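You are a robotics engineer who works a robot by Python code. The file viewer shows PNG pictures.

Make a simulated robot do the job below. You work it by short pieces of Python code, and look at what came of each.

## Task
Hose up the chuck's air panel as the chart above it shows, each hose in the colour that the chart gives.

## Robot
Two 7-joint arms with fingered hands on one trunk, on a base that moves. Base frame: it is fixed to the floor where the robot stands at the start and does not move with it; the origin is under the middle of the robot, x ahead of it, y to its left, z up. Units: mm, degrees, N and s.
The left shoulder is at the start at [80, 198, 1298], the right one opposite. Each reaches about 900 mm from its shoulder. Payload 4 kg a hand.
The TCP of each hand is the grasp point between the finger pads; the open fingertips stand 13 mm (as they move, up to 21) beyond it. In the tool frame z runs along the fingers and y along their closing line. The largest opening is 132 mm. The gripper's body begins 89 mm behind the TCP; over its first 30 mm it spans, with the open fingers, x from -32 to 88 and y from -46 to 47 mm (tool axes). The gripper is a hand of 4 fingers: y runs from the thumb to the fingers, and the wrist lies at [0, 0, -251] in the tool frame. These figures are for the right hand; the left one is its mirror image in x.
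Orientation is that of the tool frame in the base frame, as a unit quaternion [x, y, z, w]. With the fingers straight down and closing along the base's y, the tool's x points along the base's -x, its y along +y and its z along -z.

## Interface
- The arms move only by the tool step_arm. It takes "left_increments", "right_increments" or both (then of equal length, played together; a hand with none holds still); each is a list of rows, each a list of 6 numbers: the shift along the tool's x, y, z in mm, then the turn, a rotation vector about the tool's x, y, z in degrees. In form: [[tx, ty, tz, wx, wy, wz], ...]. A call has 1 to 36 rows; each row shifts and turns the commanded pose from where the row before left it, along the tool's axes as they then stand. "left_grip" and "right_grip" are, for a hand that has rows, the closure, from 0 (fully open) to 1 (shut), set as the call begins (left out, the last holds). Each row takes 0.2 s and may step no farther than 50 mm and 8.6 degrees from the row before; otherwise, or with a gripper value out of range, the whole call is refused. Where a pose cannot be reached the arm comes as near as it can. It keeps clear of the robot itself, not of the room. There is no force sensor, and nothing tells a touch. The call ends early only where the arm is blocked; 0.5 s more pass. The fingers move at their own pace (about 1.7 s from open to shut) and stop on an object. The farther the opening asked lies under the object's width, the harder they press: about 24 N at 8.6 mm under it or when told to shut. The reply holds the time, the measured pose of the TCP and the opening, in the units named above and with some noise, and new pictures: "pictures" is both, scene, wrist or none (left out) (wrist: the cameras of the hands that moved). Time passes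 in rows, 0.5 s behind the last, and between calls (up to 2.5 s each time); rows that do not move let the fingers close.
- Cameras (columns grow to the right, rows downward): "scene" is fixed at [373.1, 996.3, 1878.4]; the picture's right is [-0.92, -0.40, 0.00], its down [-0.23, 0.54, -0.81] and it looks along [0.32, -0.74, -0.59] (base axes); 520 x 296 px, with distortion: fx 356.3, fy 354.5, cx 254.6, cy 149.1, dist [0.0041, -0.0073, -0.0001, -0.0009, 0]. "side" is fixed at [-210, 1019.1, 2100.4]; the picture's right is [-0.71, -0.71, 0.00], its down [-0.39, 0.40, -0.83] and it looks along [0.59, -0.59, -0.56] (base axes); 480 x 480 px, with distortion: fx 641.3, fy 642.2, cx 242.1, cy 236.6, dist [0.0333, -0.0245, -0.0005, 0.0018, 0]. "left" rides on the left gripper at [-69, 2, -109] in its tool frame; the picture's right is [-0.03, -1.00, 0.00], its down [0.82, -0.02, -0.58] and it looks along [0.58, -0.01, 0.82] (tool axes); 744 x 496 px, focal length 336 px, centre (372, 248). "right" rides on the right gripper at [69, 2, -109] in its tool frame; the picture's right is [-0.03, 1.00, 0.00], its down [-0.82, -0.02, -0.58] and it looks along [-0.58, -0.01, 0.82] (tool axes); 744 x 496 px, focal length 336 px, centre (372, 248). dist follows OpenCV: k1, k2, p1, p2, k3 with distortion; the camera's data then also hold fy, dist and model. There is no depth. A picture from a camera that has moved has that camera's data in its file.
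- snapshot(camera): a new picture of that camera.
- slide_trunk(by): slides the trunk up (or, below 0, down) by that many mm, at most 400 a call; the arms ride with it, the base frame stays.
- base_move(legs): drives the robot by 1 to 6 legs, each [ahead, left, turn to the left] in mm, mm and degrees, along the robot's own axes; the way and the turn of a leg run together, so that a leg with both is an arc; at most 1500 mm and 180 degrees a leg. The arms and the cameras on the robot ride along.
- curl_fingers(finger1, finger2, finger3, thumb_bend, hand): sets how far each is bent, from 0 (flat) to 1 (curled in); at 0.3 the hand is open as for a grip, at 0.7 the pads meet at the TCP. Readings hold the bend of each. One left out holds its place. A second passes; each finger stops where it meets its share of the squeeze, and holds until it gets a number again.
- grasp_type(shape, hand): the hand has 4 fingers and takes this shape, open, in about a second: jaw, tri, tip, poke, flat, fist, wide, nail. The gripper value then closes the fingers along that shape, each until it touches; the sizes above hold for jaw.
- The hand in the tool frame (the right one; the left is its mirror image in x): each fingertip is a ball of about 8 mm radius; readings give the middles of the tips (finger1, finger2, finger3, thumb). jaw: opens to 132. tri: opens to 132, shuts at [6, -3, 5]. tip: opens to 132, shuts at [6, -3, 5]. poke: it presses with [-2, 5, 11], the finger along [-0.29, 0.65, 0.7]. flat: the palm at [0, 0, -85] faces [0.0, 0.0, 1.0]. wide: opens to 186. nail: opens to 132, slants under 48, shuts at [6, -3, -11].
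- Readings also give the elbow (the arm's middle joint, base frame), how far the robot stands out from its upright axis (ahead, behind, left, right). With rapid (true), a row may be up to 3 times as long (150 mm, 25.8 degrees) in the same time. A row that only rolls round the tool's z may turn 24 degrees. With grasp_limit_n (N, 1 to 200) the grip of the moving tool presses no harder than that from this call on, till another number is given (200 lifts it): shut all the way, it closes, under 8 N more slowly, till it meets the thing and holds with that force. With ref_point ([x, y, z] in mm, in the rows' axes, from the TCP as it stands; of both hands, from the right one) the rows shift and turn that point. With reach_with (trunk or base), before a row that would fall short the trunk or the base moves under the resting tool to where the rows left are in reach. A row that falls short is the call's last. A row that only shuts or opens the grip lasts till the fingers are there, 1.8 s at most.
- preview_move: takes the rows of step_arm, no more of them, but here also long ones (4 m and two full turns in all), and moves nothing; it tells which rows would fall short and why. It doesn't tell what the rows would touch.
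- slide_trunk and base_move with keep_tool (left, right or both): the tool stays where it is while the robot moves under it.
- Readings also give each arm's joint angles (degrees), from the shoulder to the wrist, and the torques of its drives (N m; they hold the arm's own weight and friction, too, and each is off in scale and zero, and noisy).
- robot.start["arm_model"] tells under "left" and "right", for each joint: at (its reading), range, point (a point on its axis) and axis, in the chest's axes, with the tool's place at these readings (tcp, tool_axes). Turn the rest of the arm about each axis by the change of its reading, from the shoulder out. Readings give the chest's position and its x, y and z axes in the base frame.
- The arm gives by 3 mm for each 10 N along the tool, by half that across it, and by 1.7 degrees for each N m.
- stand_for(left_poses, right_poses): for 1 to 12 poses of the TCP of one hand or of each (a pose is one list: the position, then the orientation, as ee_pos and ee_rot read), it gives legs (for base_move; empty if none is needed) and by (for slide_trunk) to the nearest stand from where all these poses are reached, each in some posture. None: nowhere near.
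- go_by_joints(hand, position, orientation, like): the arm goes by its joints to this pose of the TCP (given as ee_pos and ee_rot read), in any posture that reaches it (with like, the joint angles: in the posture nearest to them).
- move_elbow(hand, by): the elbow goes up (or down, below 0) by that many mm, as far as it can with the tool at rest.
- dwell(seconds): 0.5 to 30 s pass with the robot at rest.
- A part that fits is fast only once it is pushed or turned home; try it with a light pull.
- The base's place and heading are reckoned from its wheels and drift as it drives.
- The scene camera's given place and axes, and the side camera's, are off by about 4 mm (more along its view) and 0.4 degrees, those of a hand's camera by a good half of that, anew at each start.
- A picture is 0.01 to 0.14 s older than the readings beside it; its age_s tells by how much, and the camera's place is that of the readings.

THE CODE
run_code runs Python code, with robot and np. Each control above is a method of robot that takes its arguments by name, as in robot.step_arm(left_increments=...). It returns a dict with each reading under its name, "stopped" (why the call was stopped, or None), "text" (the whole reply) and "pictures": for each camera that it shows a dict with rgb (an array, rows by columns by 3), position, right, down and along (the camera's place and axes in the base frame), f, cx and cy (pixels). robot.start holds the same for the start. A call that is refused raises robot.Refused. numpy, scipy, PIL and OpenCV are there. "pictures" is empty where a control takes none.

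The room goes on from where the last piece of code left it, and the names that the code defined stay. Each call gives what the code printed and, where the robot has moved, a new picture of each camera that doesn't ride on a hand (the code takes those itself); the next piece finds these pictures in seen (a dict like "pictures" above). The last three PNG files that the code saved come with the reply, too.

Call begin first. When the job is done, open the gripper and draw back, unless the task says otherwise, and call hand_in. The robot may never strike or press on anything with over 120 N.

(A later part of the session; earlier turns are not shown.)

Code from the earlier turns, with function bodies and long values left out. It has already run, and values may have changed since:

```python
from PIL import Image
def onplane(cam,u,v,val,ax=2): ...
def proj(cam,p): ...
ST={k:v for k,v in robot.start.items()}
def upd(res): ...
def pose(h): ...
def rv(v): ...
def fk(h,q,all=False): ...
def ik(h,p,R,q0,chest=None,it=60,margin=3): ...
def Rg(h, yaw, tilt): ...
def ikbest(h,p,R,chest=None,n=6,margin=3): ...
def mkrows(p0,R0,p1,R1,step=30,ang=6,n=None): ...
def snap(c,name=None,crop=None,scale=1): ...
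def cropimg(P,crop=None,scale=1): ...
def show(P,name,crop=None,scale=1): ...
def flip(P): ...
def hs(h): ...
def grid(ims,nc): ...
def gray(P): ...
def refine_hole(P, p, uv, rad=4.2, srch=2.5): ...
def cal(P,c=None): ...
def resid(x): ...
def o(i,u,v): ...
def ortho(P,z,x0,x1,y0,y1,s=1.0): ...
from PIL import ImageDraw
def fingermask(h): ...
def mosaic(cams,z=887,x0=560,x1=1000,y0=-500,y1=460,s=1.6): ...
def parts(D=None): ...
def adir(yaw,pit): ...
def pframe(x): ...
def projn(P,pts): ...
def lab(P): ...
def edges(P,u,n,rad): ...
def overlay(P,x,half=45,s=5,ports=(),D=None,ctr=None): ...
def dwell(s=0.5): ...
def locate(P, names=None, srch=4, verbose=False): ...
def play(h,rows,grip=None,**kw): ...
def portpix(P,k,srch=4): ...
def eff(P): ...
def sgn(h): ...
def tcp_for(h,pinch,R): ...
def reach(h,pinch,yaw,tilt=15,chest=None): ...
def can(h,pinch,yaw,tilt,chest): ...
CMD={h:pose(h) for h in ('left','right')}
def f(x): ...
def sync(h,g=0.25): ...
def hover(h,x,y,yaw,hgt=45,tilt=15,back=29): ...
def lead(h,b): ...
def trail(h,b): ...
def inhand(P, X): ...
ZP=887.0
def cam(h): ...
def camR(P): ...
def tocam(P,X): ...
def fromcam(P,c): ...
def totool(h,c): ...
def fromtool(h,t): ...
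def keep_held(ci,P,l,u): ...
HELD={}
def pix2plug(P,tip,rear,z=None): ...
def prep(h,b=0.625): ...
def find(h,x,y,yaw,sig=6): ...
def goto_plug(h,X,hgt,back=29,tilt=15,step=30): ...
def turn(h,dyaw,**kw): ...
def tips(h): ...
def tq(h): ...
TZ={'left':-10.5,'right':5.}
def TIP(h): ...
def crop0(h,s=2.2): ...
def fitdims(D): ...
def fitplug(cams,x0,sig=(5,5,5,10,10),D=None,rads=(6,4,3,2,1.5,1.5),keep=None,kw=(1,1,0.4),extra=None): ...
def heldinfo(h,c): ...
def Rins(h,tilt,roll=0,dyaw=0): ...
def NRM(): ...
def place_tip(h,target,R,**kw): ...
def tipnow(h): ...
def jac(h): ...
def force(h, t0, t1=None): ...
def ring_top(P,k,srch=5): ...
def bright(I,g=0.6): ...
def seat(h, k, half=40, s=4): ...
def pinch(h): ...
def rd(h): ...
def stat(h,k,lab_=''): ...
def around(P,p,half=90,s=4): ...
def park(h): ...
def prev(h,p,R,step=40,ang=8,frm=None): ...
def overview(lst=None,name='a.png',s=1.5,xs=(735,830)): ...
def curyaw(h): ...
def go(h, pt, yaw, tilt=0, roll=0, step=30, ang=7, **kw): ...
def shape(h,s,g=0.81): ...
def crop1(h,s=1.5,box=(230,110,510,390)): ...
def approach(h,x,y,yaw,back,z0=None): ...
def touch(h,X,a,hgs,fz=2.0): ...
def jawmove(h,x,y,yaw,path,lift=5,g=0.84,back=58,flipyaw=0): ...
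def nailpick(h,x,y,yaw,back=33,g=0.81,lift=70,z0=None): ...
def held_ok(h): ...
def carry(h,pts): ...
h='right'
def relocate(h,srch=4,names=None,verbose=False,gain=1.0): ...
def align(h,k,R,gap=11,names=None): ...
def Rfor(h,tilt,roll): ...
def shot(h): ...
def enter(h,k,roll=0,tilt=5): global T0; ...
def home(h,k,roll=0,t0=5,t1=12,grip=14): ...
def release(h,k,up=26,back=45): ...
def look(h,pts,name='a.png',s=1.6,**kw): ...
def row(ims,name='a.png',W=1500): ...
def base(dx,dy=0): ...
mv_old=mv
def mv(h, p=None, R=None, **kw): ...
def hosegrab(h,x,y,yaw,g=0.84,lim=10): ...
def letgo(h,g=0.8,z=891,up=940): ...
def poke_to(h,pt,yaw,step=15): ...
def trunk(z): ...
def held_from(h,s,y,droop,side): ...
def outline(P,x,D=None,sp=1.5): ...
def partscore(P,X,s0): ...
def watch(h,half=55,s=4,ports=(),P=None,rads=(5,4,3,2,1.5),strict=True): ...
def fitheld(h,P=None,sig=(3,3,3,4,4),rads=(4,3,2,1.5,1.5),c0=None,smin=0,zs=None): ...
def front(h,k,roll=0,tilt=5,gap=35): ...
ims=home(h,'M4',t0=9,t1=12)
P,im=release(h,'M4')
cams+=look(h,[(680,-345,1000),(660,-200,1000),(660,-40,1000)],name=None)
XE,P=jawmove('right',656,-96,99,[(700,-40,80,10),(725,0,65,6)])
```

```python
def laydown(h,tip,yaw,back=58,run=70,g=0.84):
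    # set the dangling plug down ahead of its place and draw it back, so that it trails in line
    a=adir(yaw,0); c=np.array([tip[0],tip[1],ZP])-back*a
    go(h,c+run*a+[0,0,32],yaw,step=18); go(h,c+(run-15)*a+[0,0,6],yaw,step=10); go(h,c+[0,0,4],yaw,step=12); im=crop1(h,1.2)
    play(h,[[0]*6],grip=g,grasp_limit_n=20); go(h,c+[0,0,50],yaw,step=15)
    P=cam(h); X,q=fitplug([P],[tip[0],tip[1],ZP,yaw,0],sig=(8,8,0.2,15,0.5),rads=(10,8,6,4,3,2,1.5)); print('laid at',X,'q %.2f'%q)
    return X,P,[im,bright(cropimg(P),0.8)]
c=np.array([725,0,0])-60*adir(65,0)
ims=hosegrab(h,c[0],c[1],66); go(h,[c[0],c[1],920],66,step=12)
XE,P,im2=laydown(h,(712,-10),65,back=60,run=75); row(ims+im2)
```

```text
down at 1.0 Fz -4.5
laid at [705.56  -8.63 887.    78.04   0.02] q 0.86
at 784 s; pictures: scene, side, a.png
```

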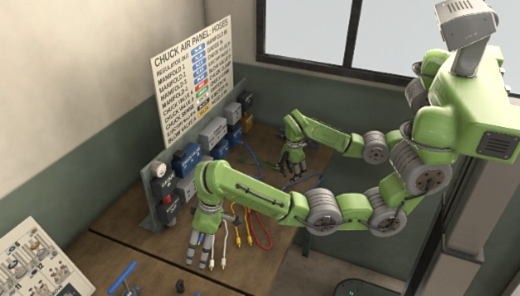

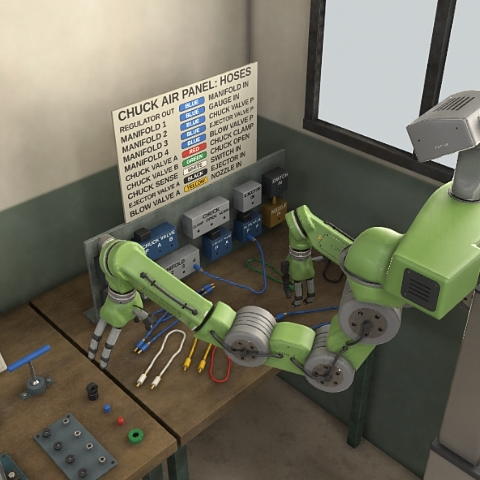

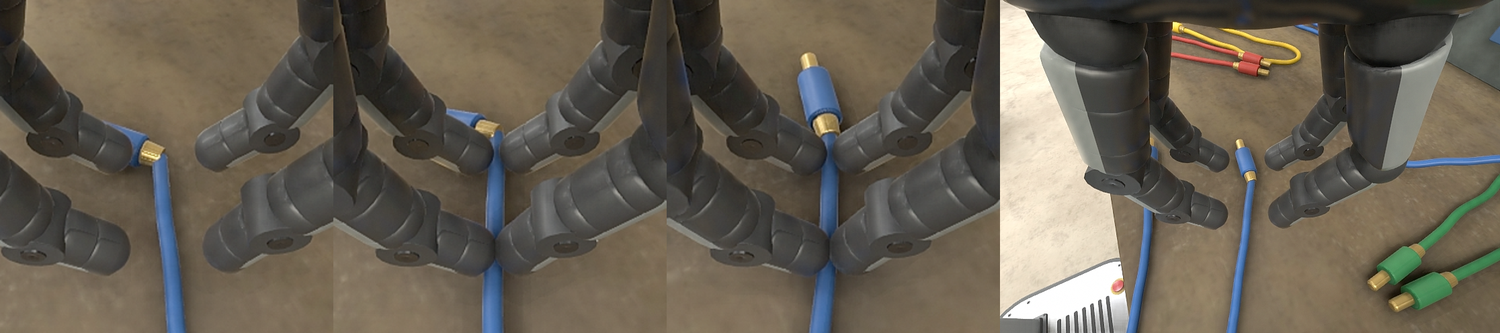

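```python
cams=look(h,[(660,-90,975,75)],name=None); mosaic(cams,x0=580,x1=830,y0=-170,y1=130,s=2.5).save('a.png')
```

```text
at 786 s; pictures: scene, side, a.png
```

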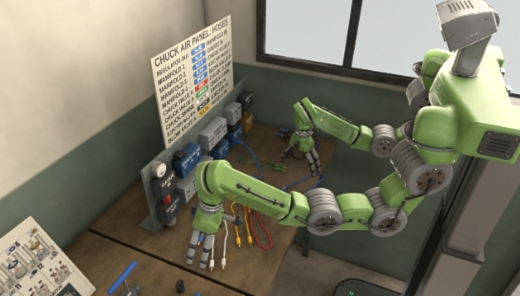

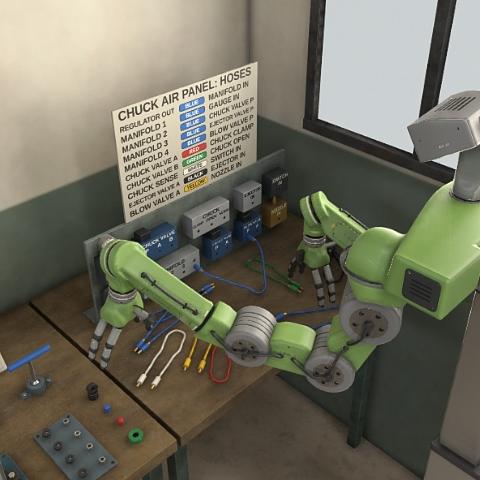

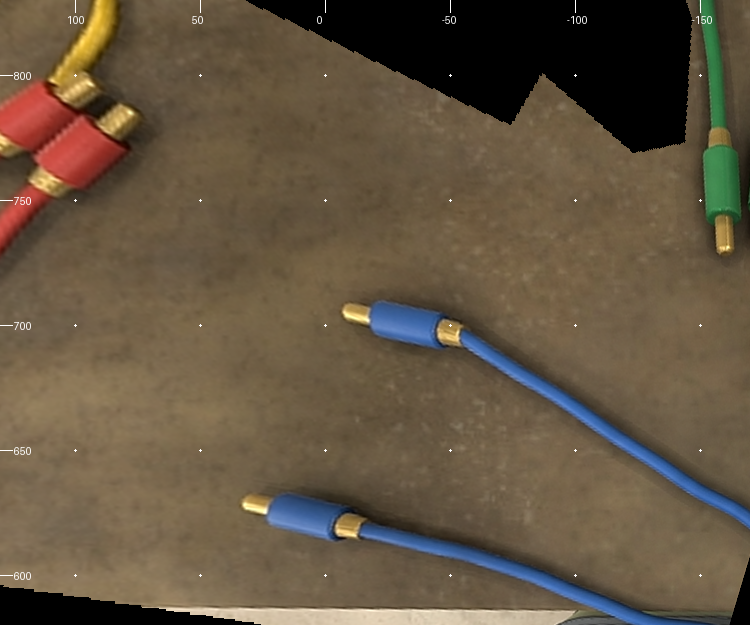

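```python
def nailpick(h,x,y,yaw,back=33,g=0.81,lift=70,z0=None,dyaw=0):
    shape(h,'nail',g); P,X,a=approach(h,x,y,yaw,back,z0); ims=[overlay(P,X,140,1.2,ctr=a(X,0))]
    go(h,a(X,4.5),X[3]+dyaw); t0=tq(h); log=[]
    for hg in (1,0,-1,-2):
        R=CMD[h][1]; mv(h,tcp_for(h,a(X,hg),R),R); F=force(h,t0); log.append(round(F[2],1))
        if hg<=0 and F[2]<-3: break
    print('down at',hg,log)
    play(h,[[0]*6],grip=1.0,grasp_limit_n=5); dwell(1.5)
    HELD[h]=held_from(h,back,0,1,0)
    mv(h,CMD[h][0]+[0,0,16],step=8); ims.append(watch(h,56,3,rads=(8,6,4,3,2,1.5)))
    mv(h,CMD[h][0]+[0,0,lift-16],step=12); ims.append(watch(h,56,3)); print(tips(h)[:,1])
    return ims
h='right'
ims=nailpick(h,705.6,-8.6,78,dyaw=-5)
carry(h,[(750,-110,965,40),(790,-190,975,5)]); ims.append(watch(h,56,3)); row(ims)
cams=look('left',[(660,200,1010,-20)],name=None); cams+=look('left',[(640,60,1000,-20)],name=None); mosaic(cams,x0=580,x1=900,y0=-250,y1=200,s=2).save('b.png')
```

```text
right at [698.4 -59.8 912.6] err [ 3.4  -1.31  1.1 ] [-0.31  0.2  -0.02] w 23.9 q [-18.  -6.  64.  50. 126. 139. -24.]
plug [703.81  -9.52 887.    78.17   0.06] q 0.84
plug [705.21  -9.28 887.02  78.43   0.12] q 0.83
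down at -1 [np.float64(-1.1), np.float64(-2.5), np.float64(-4.2)]
held q 1.00 s 32.0 y 0.3 z -9.9 droop -0.2 side 4.4
held q 0.99 s 32.2 y 0.2 z -9.7 droop -0.3 side 4.0
[  8.5  13.2 -12.8 -10. ]
held q 0.98 s 32.6 y 0.2 z -9.3 droop -0.5 side 3.8
Traceback (most recent call last):
  File "code69", line 8, in look
    go(h,p[:3],p[3] if len(p)>3 else 0,step=40,ang=8); cams.append(cam(h))
    ~~^^^^^^^^^^^^^^^^^^^^^^^^^^^^^^^^^^^^^^^^^^^^^^^
  File "code59", line 11, in go
    mv(h,tcp_for(h,c0+(pt-c0)*f,R),R,step=step,ang=ang,**kw)
    ~~^^^^^^^^^^^^^^^^^^^^^^^^^^^^^^^^^^^^^^^^^^^^^^^^^^^^^^
  File "code72", line 16, in mv
    return mv_old(h,p,R,**kw)
  File "code58", line 7, in mv
    if 'fall short' in r_['text']: raise RuntimeError('preview: '+r_['text'].split('\n')[0]+' | to '+str(p))
                                   ^^^^^^^^^^^^^^^^^^^^^^^^^^^^^^^^^^^^^^^^^^^^^^^^^^^^^^^^^^^^^^^^^^^^^^^^^
RuntimeError: preview: left hand would fall short: row 6, 7 (row 6: joint 3, 6 at its end (1 is at the shoulder); short by 10.0 mm and 1.0 degrees; the last pose is in reach with the trunk moved by 50.0 mm; with reach_with the robot looks for a place from which the rows are in reach) | to [ 643.09  206.16 1015.  ]
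at 804 s; pictures: scene, side, a.png
```

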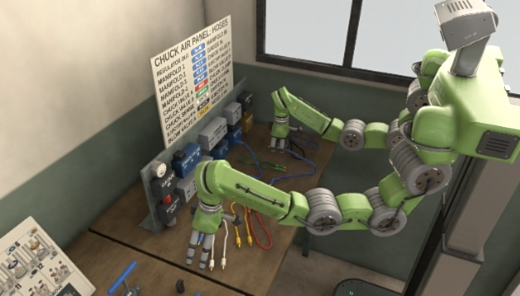

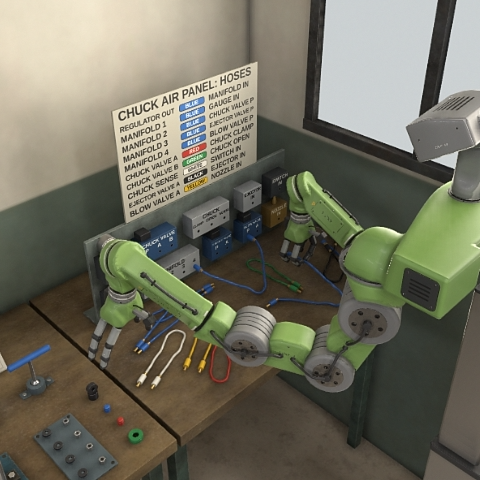

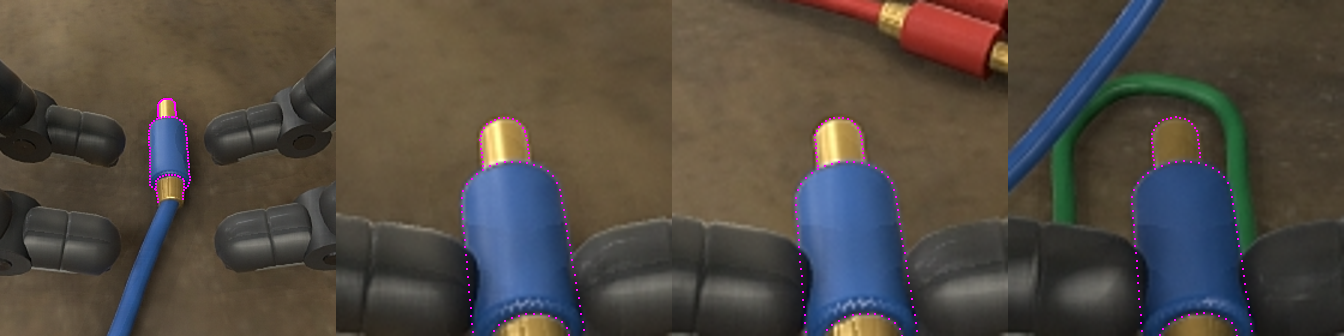

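```python
S_=seen['side']; a_=onplane(S_,269,303,887); b_=onplane(S_,281,300,887); print(a_,b_)
go('left',[700,60,985],20,step=45,ang=8); P=cam('left'); show(P,'a.png')
```

```text
[759.39 -66.81 887.  ] [ 743.64 -101.89  887.  ]
at 807 s; pictures: scene, side, a.png
```

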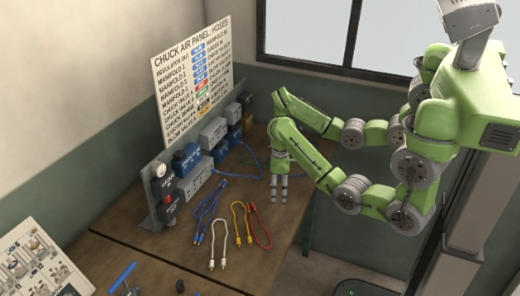

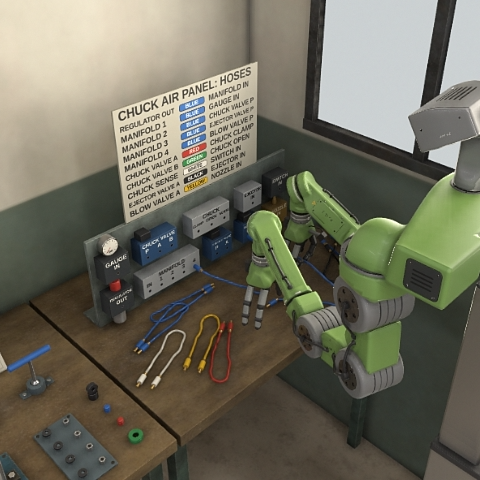

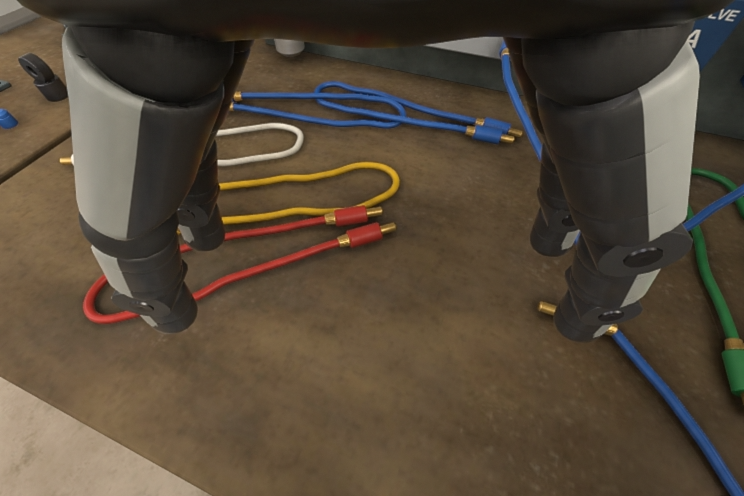

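```python
x,y,yaw=pix2plug(P,(539,306),(617,332)); print(x,y,yaw)
carry('right',[(800,-300,975,15)])
h='left'; shape(h,'nail',0.81); go(h,[x-15,y-10,950],65,step=45,ang=8); P=cam(h); show(P,'a.png'); print(ST['left_joint angles'])
```

```text
754.0135447420402 -39.99174787542937 89.15177530032474
[-30.2, 26.7, 27.0, 55.6, 125.4, 140.4, 130.8]
at 815 s; pictures: scene, side, a.png
```

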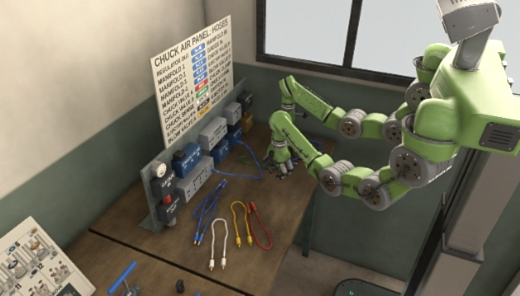

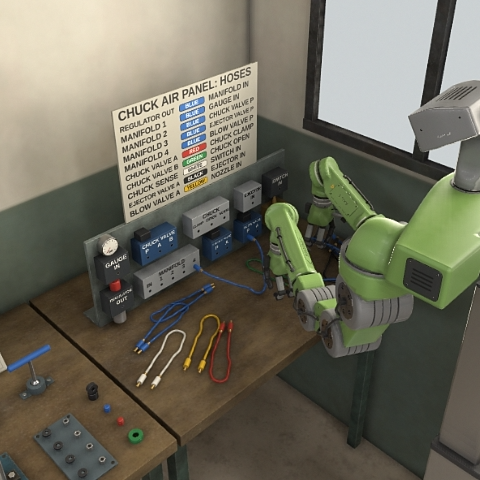

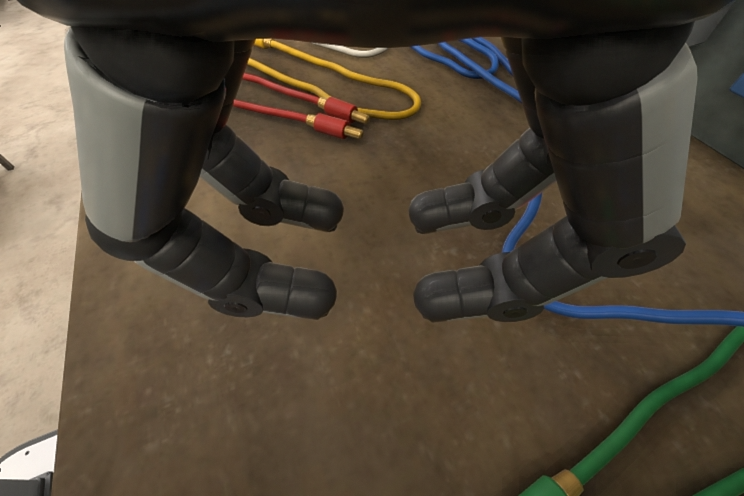

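```python
go(h,[700,-60,975],-60,step=45,ang=8.5); P=cam(h); show(P,'a.png'); watch('right')
```

```text
left at [704.9 -54.  952.2] err [3.02 1.94 0.25] [-0.11 -0.   -0.22] w 23.7 q [-31.  14.  46.  52. 123. 144.  66.]
held q 0.98 s 32.5 y 0.3 z -9.4 droop -0.8 side 3.1
at 819 s; pictures: scene, side, a.png
```

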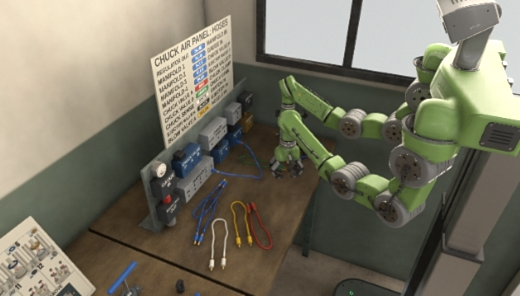

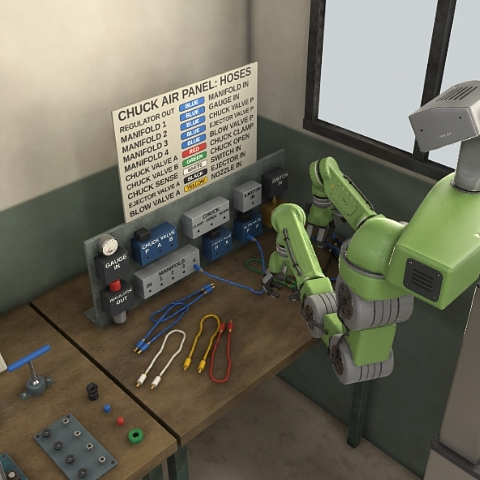

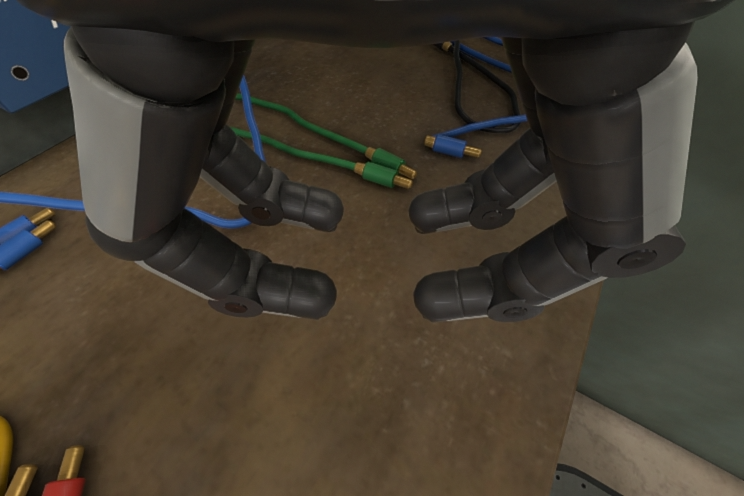

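```python
go('left',[680,200,985],-80,20,step=45,ang=8.5); upd(robot.grasp_type(shape='jaw',hand='left')); TZ['left']=5.
carry('right',[(800,-260,1090,5),(800,-70,1090,0)]); P=cam('left'); show(P,'a.png'); watch('right')
```

```text
held q 0.97 s 32.3 y 0.3 z -9.7 droop -1.0 side 1.3
at 828 s; pictures: scene, side, a.png
```

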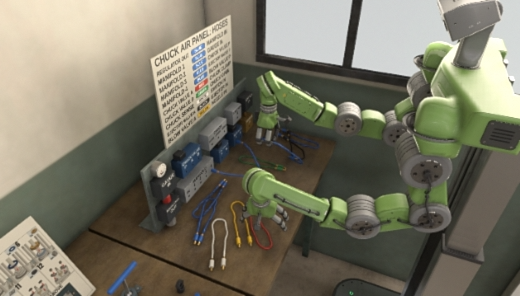

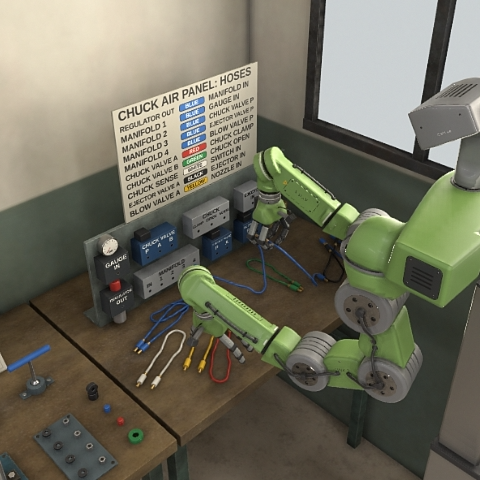

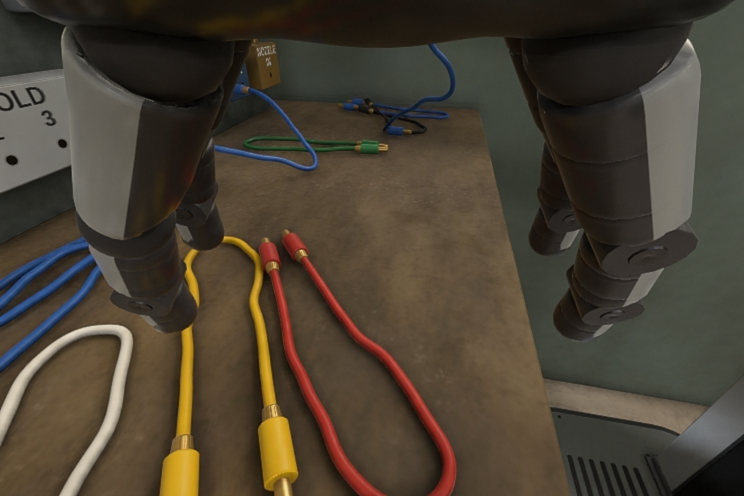

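```python
print(onplane(P,388,130,887),onplane(P,411,132,887))
go('left',[690,60,975],-85,25,step=45); P2=cam('left')
row([bright(cropimg(P,(320,40,480,170),4)),bright(cropimg(P2,(230,40,530,260),2.4))]); print(onplane(P2,388,130,887))
```

```text
[ 743.45 -262.99  887.  ] [ 704.06 -259.42  887.  ]
[ 726.95 -647.51  887.  ]
at 829 s; pictures: scene, side, a.png
```

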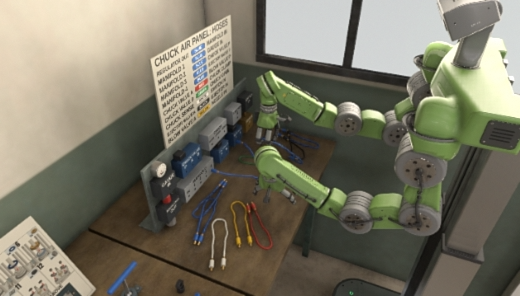

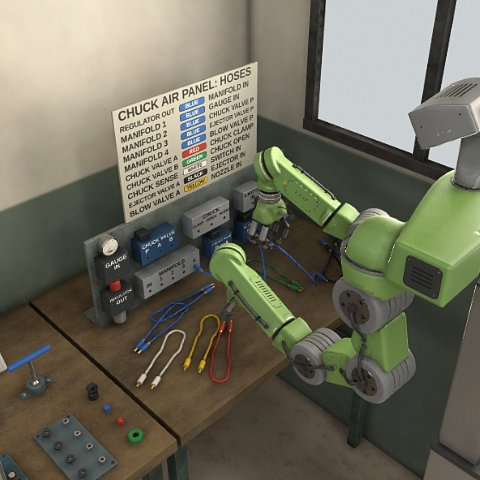

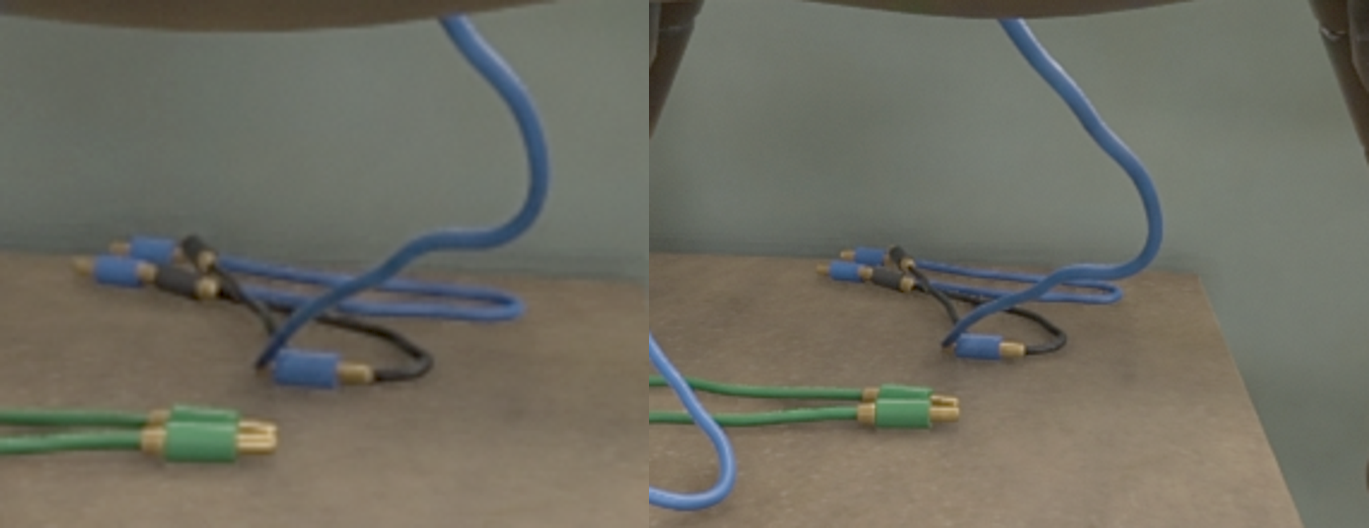

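```python
go('left',[690,300,1010],-10,10,step=45,ang=8)
h='right'; carry(h,[(770,-65,1010,0)]); base(118)
carry(h,[(890,-60,990,0)])
ims=[front(h,'EP',tilt=5)]; P=cam(h); ims+=enter(h,'EP',tilt=5); row(ims); show(P,'b.png')
```

```text
base [308.1, 0.4, 0.2] chest [312.7, 2.3, 1346.7]
ports 2 shift [ 0.64 -3.37 -0.49]
held q 0.99 s 32.2 y 0.3 z -9.9 droop -1.5 side 1.2
align EP [([0.6, 1.2, -0.2], 4), ([0.6, 0.6, -0.4], 4), ([-0.5, -0.2, -0.0], 4)]
held q 0.99 s 32.2 y 0.3 z -9.9 droop -1.4 side 1.1
tip moved in hand [ 0.05 -0.02  0.03]
cmd 2 depth 2.4 F [ 0.15  0.21 -0.38]
cmd 5 depth 4.4 F [ 2.97  0.34 -0.1 ]
at 842 s; pictures: scene, side, a.png, b.png
```

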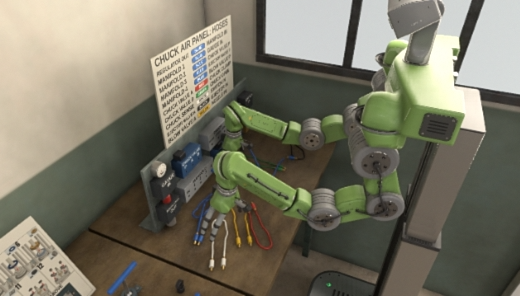

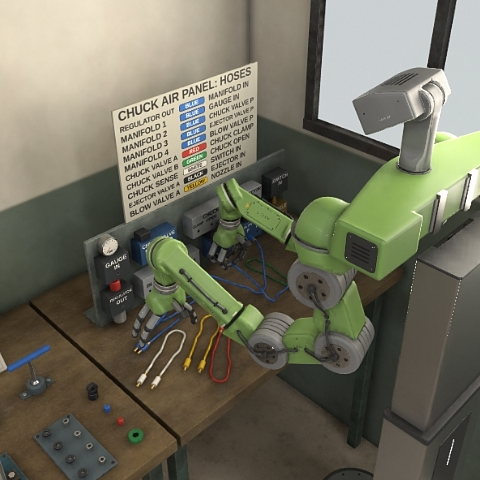

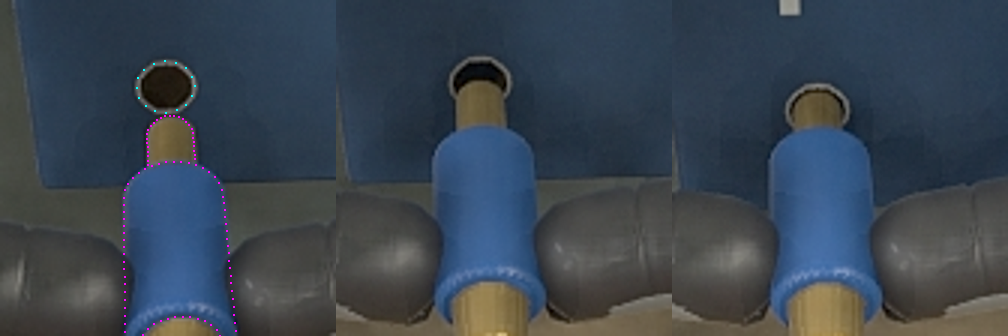

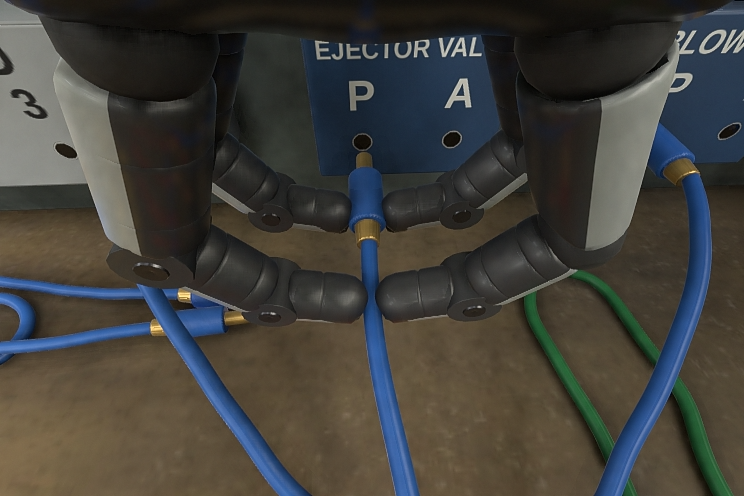

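```python
ims=home(h,'EP'); P,im=release(h,'EP'); row(ims+[im],W=1000)
go(h,[860,-80,1030],0)
cams=look(h,[(790,-100,1020),(790,-230,1020)],name=None); grid([c['rgb'] for c in cams],2).save('b.png')
```

```text
push ['7:6.2/6N', '9:8.0/3N', '11:8.6/7N', '13:10.7/9N', '15:11.5/11N', '17:12.2/15N', '19:14.8/11N', '21:16.1/14N']
pull ['15:15.8/2N', '11:13.8/-6N', '13.5:13.8/-3N']
EP seated depth 13.4 q 0.71 ports 1
at 857 s; pictures: scene, side, a.png, b.png
```

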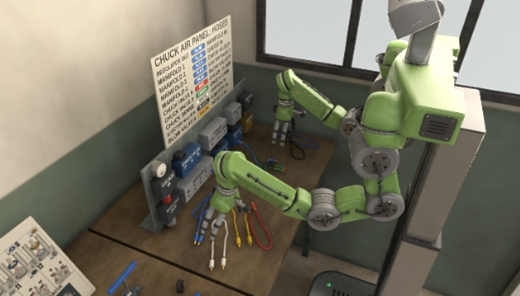

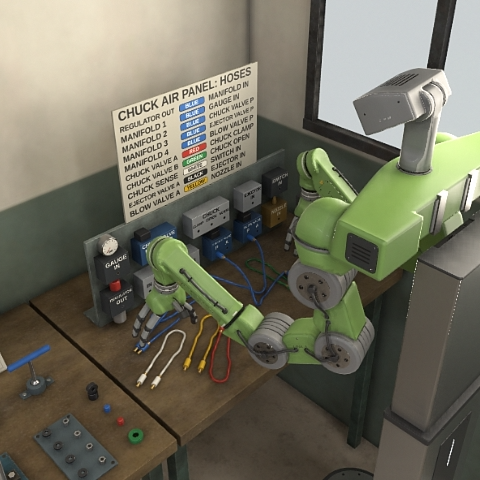

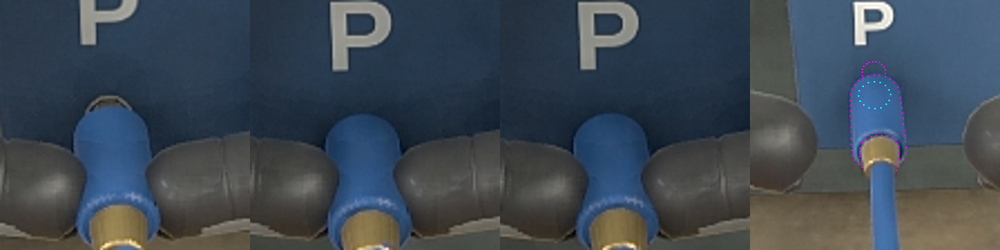

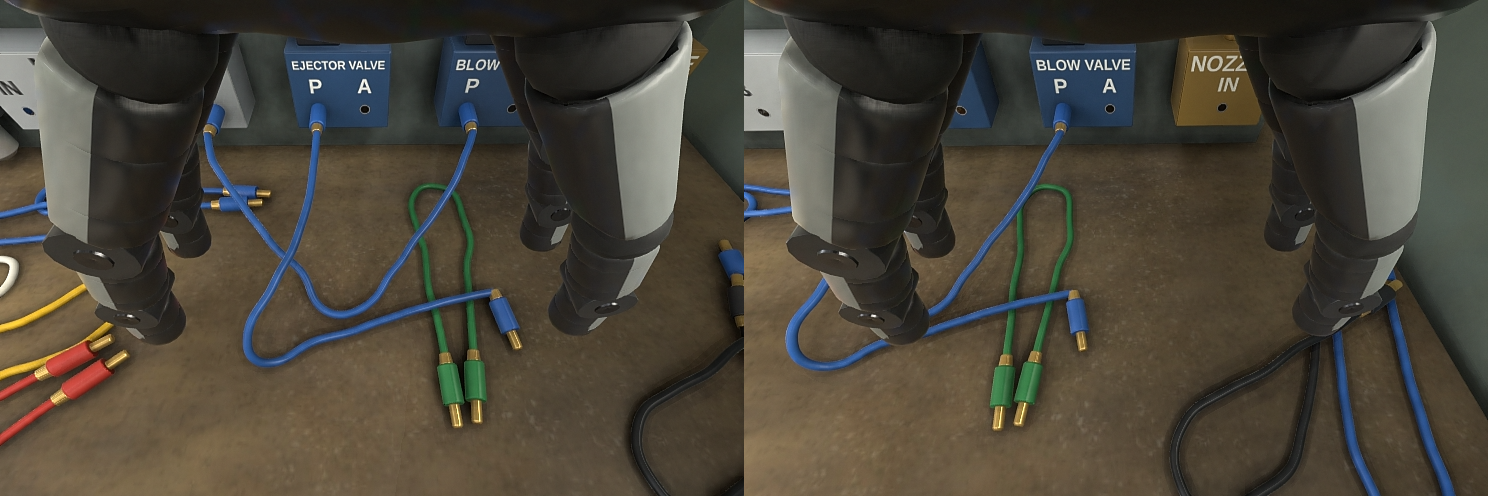

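```python
P=cams[0]
pts=np.array([onplane(P,u,v,885) for u,v in [(300,349),(330,336),(360,325),(390,315),(420,307),(460,298),(493,291),(345,315),(365,308),(380,292)]]); print(pts[:,:2].round())
shape(h,'jaw',0.87); go(h,[806,-128,975],-72,step=40,ang=8); go(h,[806,-128,908],-72); P=cam(h)
def marks(P,pts,crop=None,s=1):
    I=Image.fromarray(P['rgb']).copy(); D_=ImageDraw.Draw(I)
    for p in pts: u,v=proj(P,p); D_.ellipse([u-2,v-2,u+2,v+2],outline='cyan')
    return I
def foot(h,z=884):
    p,R=CMD[h]; t=p+tips(h)@R.T; t[:,2]=z; return t
marks(P,foot(h)).save('a.png')
```

```text
[[ 788.  -49.]
 [ 798.  -71.]
 [ 806.  -94.]
 [ 814. -118.]
 [ 820. -142.]
 [ 827. -176.]
 [ 833. -205.]
 [ 815.  -82.]
 [ 820.  -98.]
 [ 834. -111.]]
at 863 s; pictures: scene, side, a.png
```

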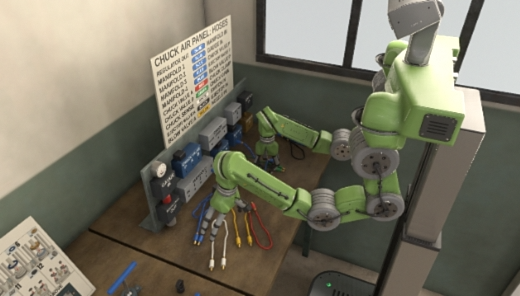

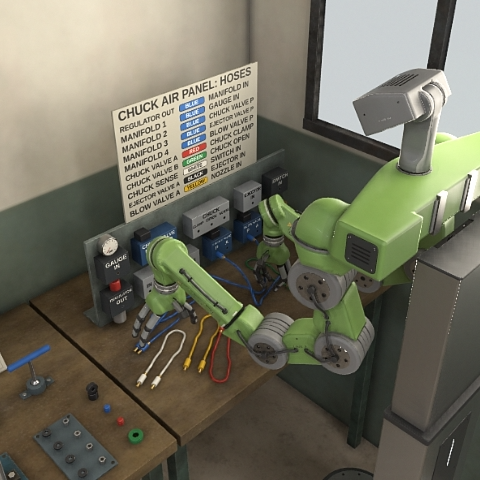

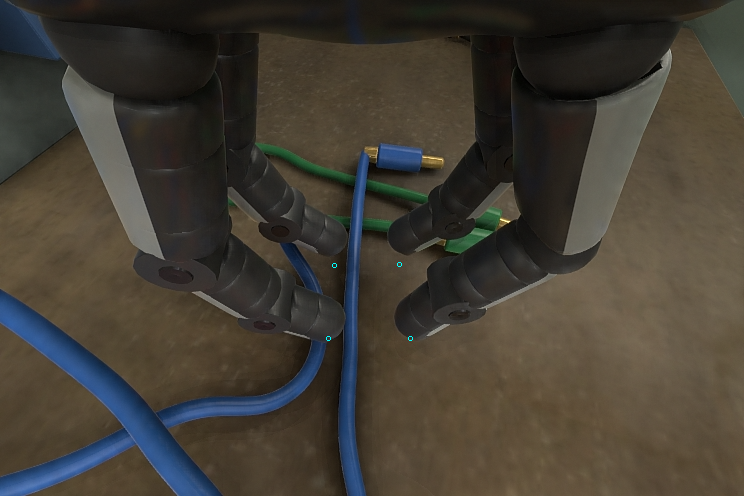

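```python
c=np.array([806,-128,0])+10*adir(-75,0)+3.5*adir(15,0)
play(h,[[0]*6],grip=0.895); go(h,[c[0],c[1],903],-76); P=cam(h); ims=[marks(P,foot(h)).crop((230,110,510,390)).resize((336,336))]
X=np.array([c[0],c[1],ZP,-76,0.]); a=lambda X,hg: np.array([X[0],X[1],ZP+hg])
touch(h,X,a,(3,2,1,0,-1),fz=3); play(h,[[0]*6],grip=1.0,grasp_limit_n=10); dwell(0.8); ims.append(crop1(h,1.2))
go(h,[c[0]-3,c[1],915],-76,step=8); ims.append(crop1(h,1.2)); row(ims)
```

```text
down at 2.0 Fz -3.3
at 870 s; pictures: scene, side, a.png
```

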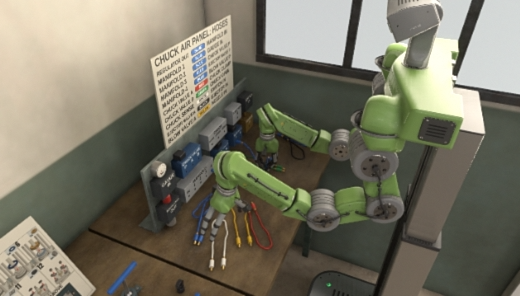

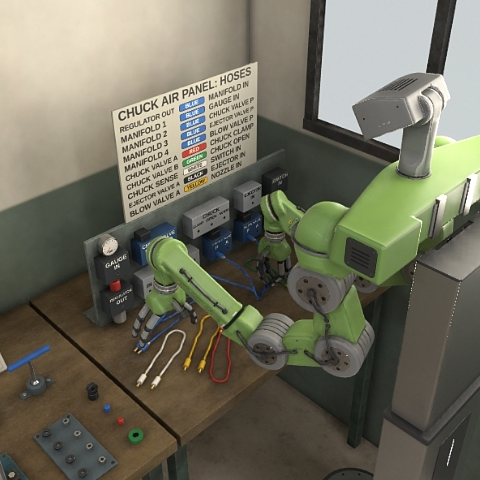

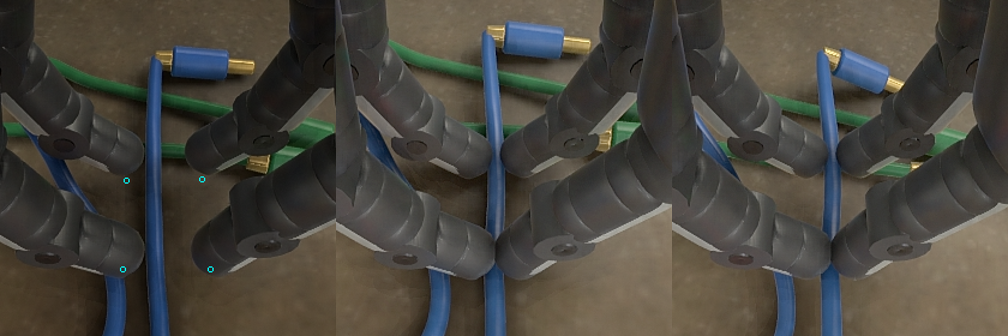

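```python
def laydown(h,fer,yaw,L,run=55,zend=893,g=0.84,ztop=955):
    a=adir(yaw,0); c=np.array([fer[0],fer[1],0])-L*a
    go(h,c+run*a+[0,0,ztop],yaw,step=18); dwell(0.8); ims=[crop1(h,1.2)]
    go(h,c+(run-5)*a+[0,0,930],yaw,step=8); go(h,c+18*a+[0,0,zend+3],yaw,step=8); go(h,c+[0,0,zend],yaw,step=8); ims.append(crop1(h,1.2))
    if g is None: return ims
    play(h,[[0]*6],grip=g,grasp_limit_n=20); go(h,c+[0,0,950],yaw,step=15); P=cam(h); tip=np.array([fer[0],fer[1],ZP])+47*a
    X,q=fitplug([P],[*tip,yaw,0],sig=(8,8,0.2,15,0.5),rads=(10,8,6,4,3,2,1.5)); print('laid at',X,'q %.2f'%q)
    return X,P,ims
go(h,[c[0]-3,c[1],960],-76,step=12)
XE,P,ims=laydown(h,(852,-280),-68,68,zend=898); row(ims); show(P,'b.png')
```

```text
laid at [ 870.22 -323.87  887.    -67.75   -0.  ] q 0.04
at 881 s; pictures: scene, side, a.png, b.png
```

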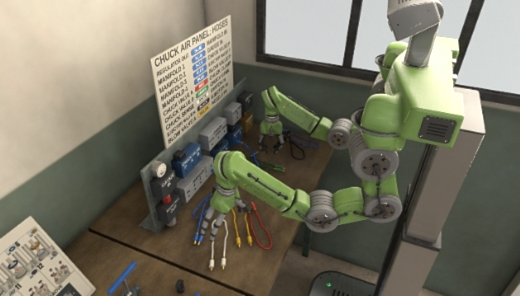

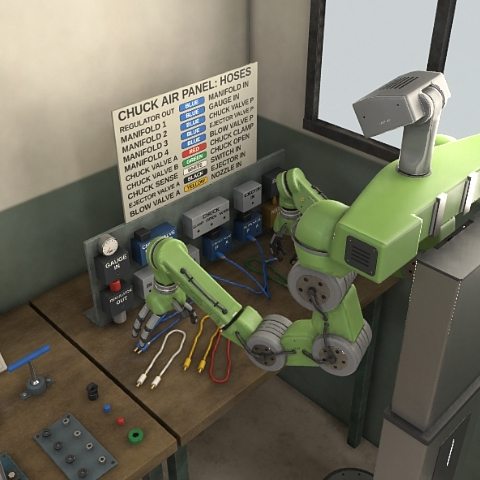

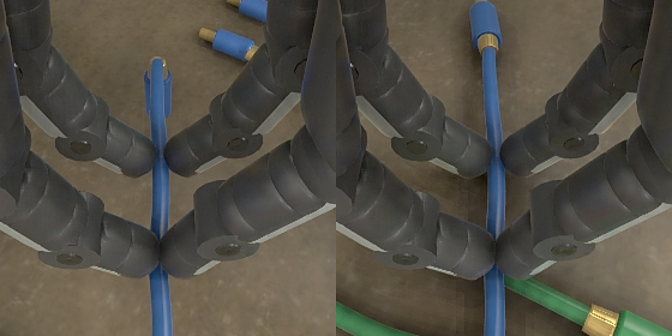

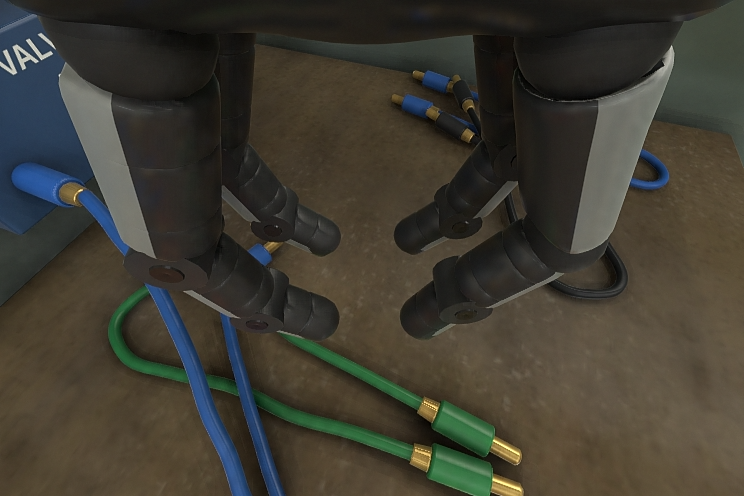

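```python
import inspect
names=['mv','go','Rg','Rins','pinch','curyaw','sync','park','base','trunk','dwell','shape','play','cam','hs','show','row','grid','bright','crop1','mosaic','look','marks','foot','onplane','proj','pix2plug','fitplug','approach','touch','jawmove','hosegrab','letgo','laydown','poke_to','nailpick','carry','watch','heldinfo','held_from','front','enter','home','release','relocate','force','tq','tips','reach']
h='right'
print(pinch(h),curyaw(h))
go(h,[826,-217,1040],curyaw(h),step=15)
P0=cam(h); show(P0,'b.png')
go(h,[830,-230,1050],0,step=30)
P1=cam(h); show(P1,'a.png',scale=1.5)
```

```text
[ 826.29 -216.78  949.83] -67.99520175712516
at 885 s; pictures: scene, side, b.png, a.png
```

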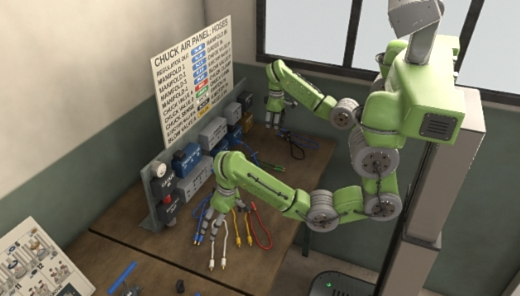

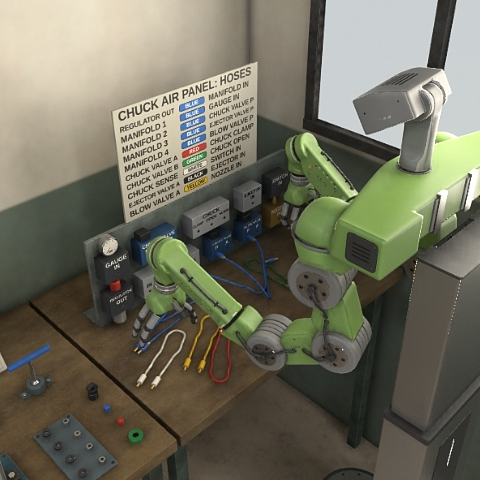

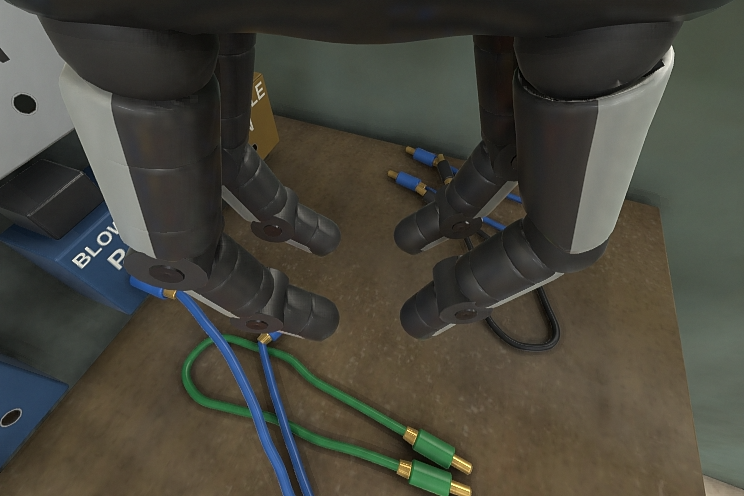

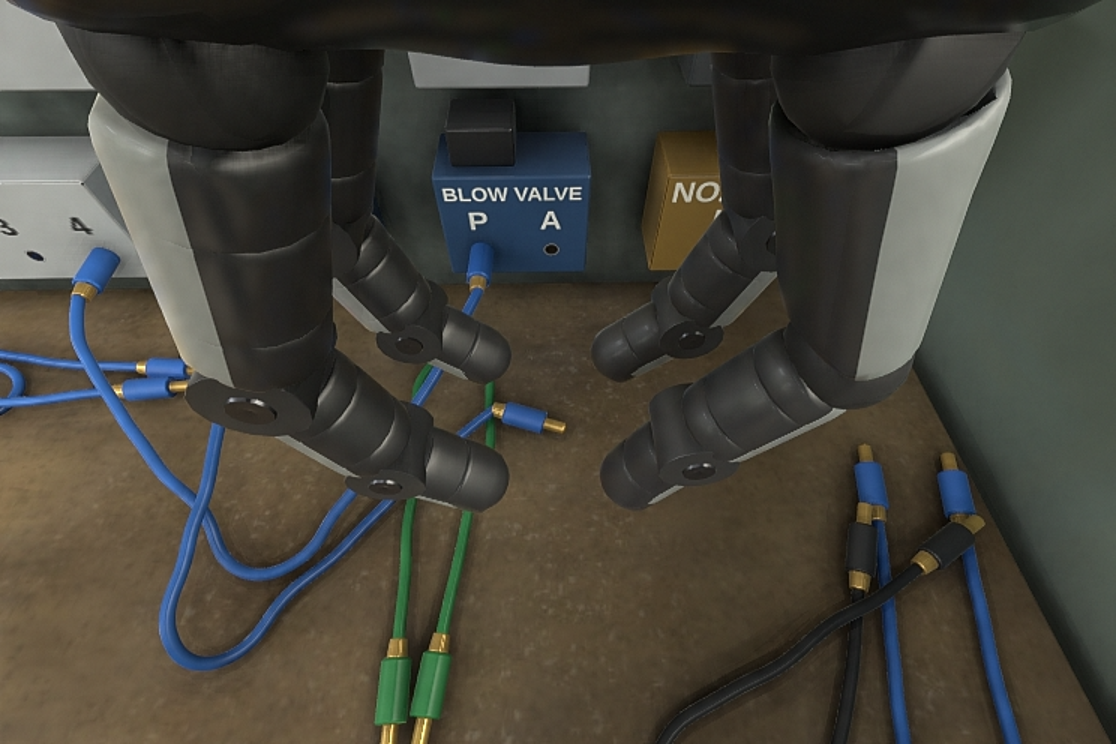

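```python
print(pix2plug(P1,(565/1.5,428/1.5),(495/1.5,410/1.5)))
for u,v in [(490,413),(460,432),(400,495),(350,540),(300,583),(250,640),(200,665),(168,640)]: print(onplane(P1,u/1.5,v/1.5,884))
go(h,[790,-150,1030],0,step=30); P2=cam(h)
mosaic([P1,P2],x0=680,x1=1000,y0=-480,y1=120,s=2.4).save('a.png'); show(P2,'b.png',scale=1.5)
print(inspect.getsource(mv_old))
```

```text
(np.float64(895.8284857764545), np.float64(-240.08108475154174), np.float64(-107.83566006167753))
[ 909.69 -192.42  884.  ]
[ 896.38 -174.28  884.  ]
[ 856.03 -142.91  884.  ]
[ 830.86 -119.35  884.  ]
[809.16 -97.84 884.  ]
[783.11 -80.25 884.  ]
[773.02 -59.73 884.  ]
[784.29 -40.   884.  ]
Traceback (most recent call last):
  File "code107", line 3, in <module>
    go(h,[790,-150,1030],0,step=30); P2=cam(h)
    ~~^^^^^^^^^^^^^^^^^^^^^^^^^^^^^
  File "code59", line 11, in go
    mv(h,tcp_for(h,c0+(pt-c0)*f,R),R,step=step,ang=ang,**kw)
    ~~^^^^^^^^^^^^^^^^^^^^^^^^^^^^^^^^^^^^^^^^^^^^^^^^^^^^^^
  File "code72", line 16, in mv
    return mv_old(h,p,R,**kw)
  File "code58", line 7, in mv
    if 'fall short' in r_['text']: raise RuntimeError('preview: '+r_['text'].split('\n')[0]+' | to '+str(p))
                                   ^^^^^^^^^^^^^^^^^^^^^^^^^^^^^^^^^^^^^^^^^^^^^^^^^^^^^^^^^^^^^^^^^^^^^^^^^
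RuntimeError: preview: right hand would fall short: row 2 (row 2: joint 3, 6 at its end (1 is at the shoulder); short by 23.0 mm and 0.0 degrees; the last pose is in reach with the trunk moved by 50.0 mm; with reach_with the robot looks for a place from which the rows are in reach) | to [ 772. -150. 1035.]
at 885 s; pictures: scene, side
```

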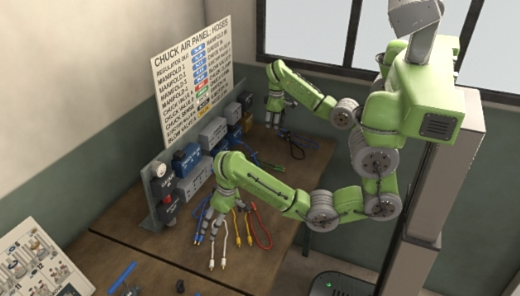

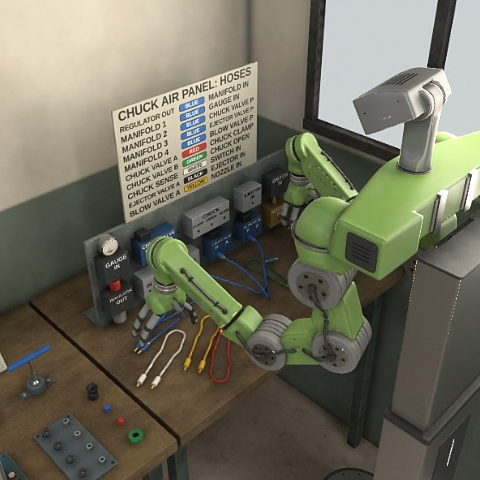

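```python
go(h,[830,-130,1020],0,step=30); P2=cam(h)
mosaic([P1,P2],x0=680,x1=1000,y0=-480,y1=120,s=2.4).save('a.png'); show(P2,'b.png',scale=1.5)
```

```text
at 887 s; pictures: scene, side, a.png, b.png
```

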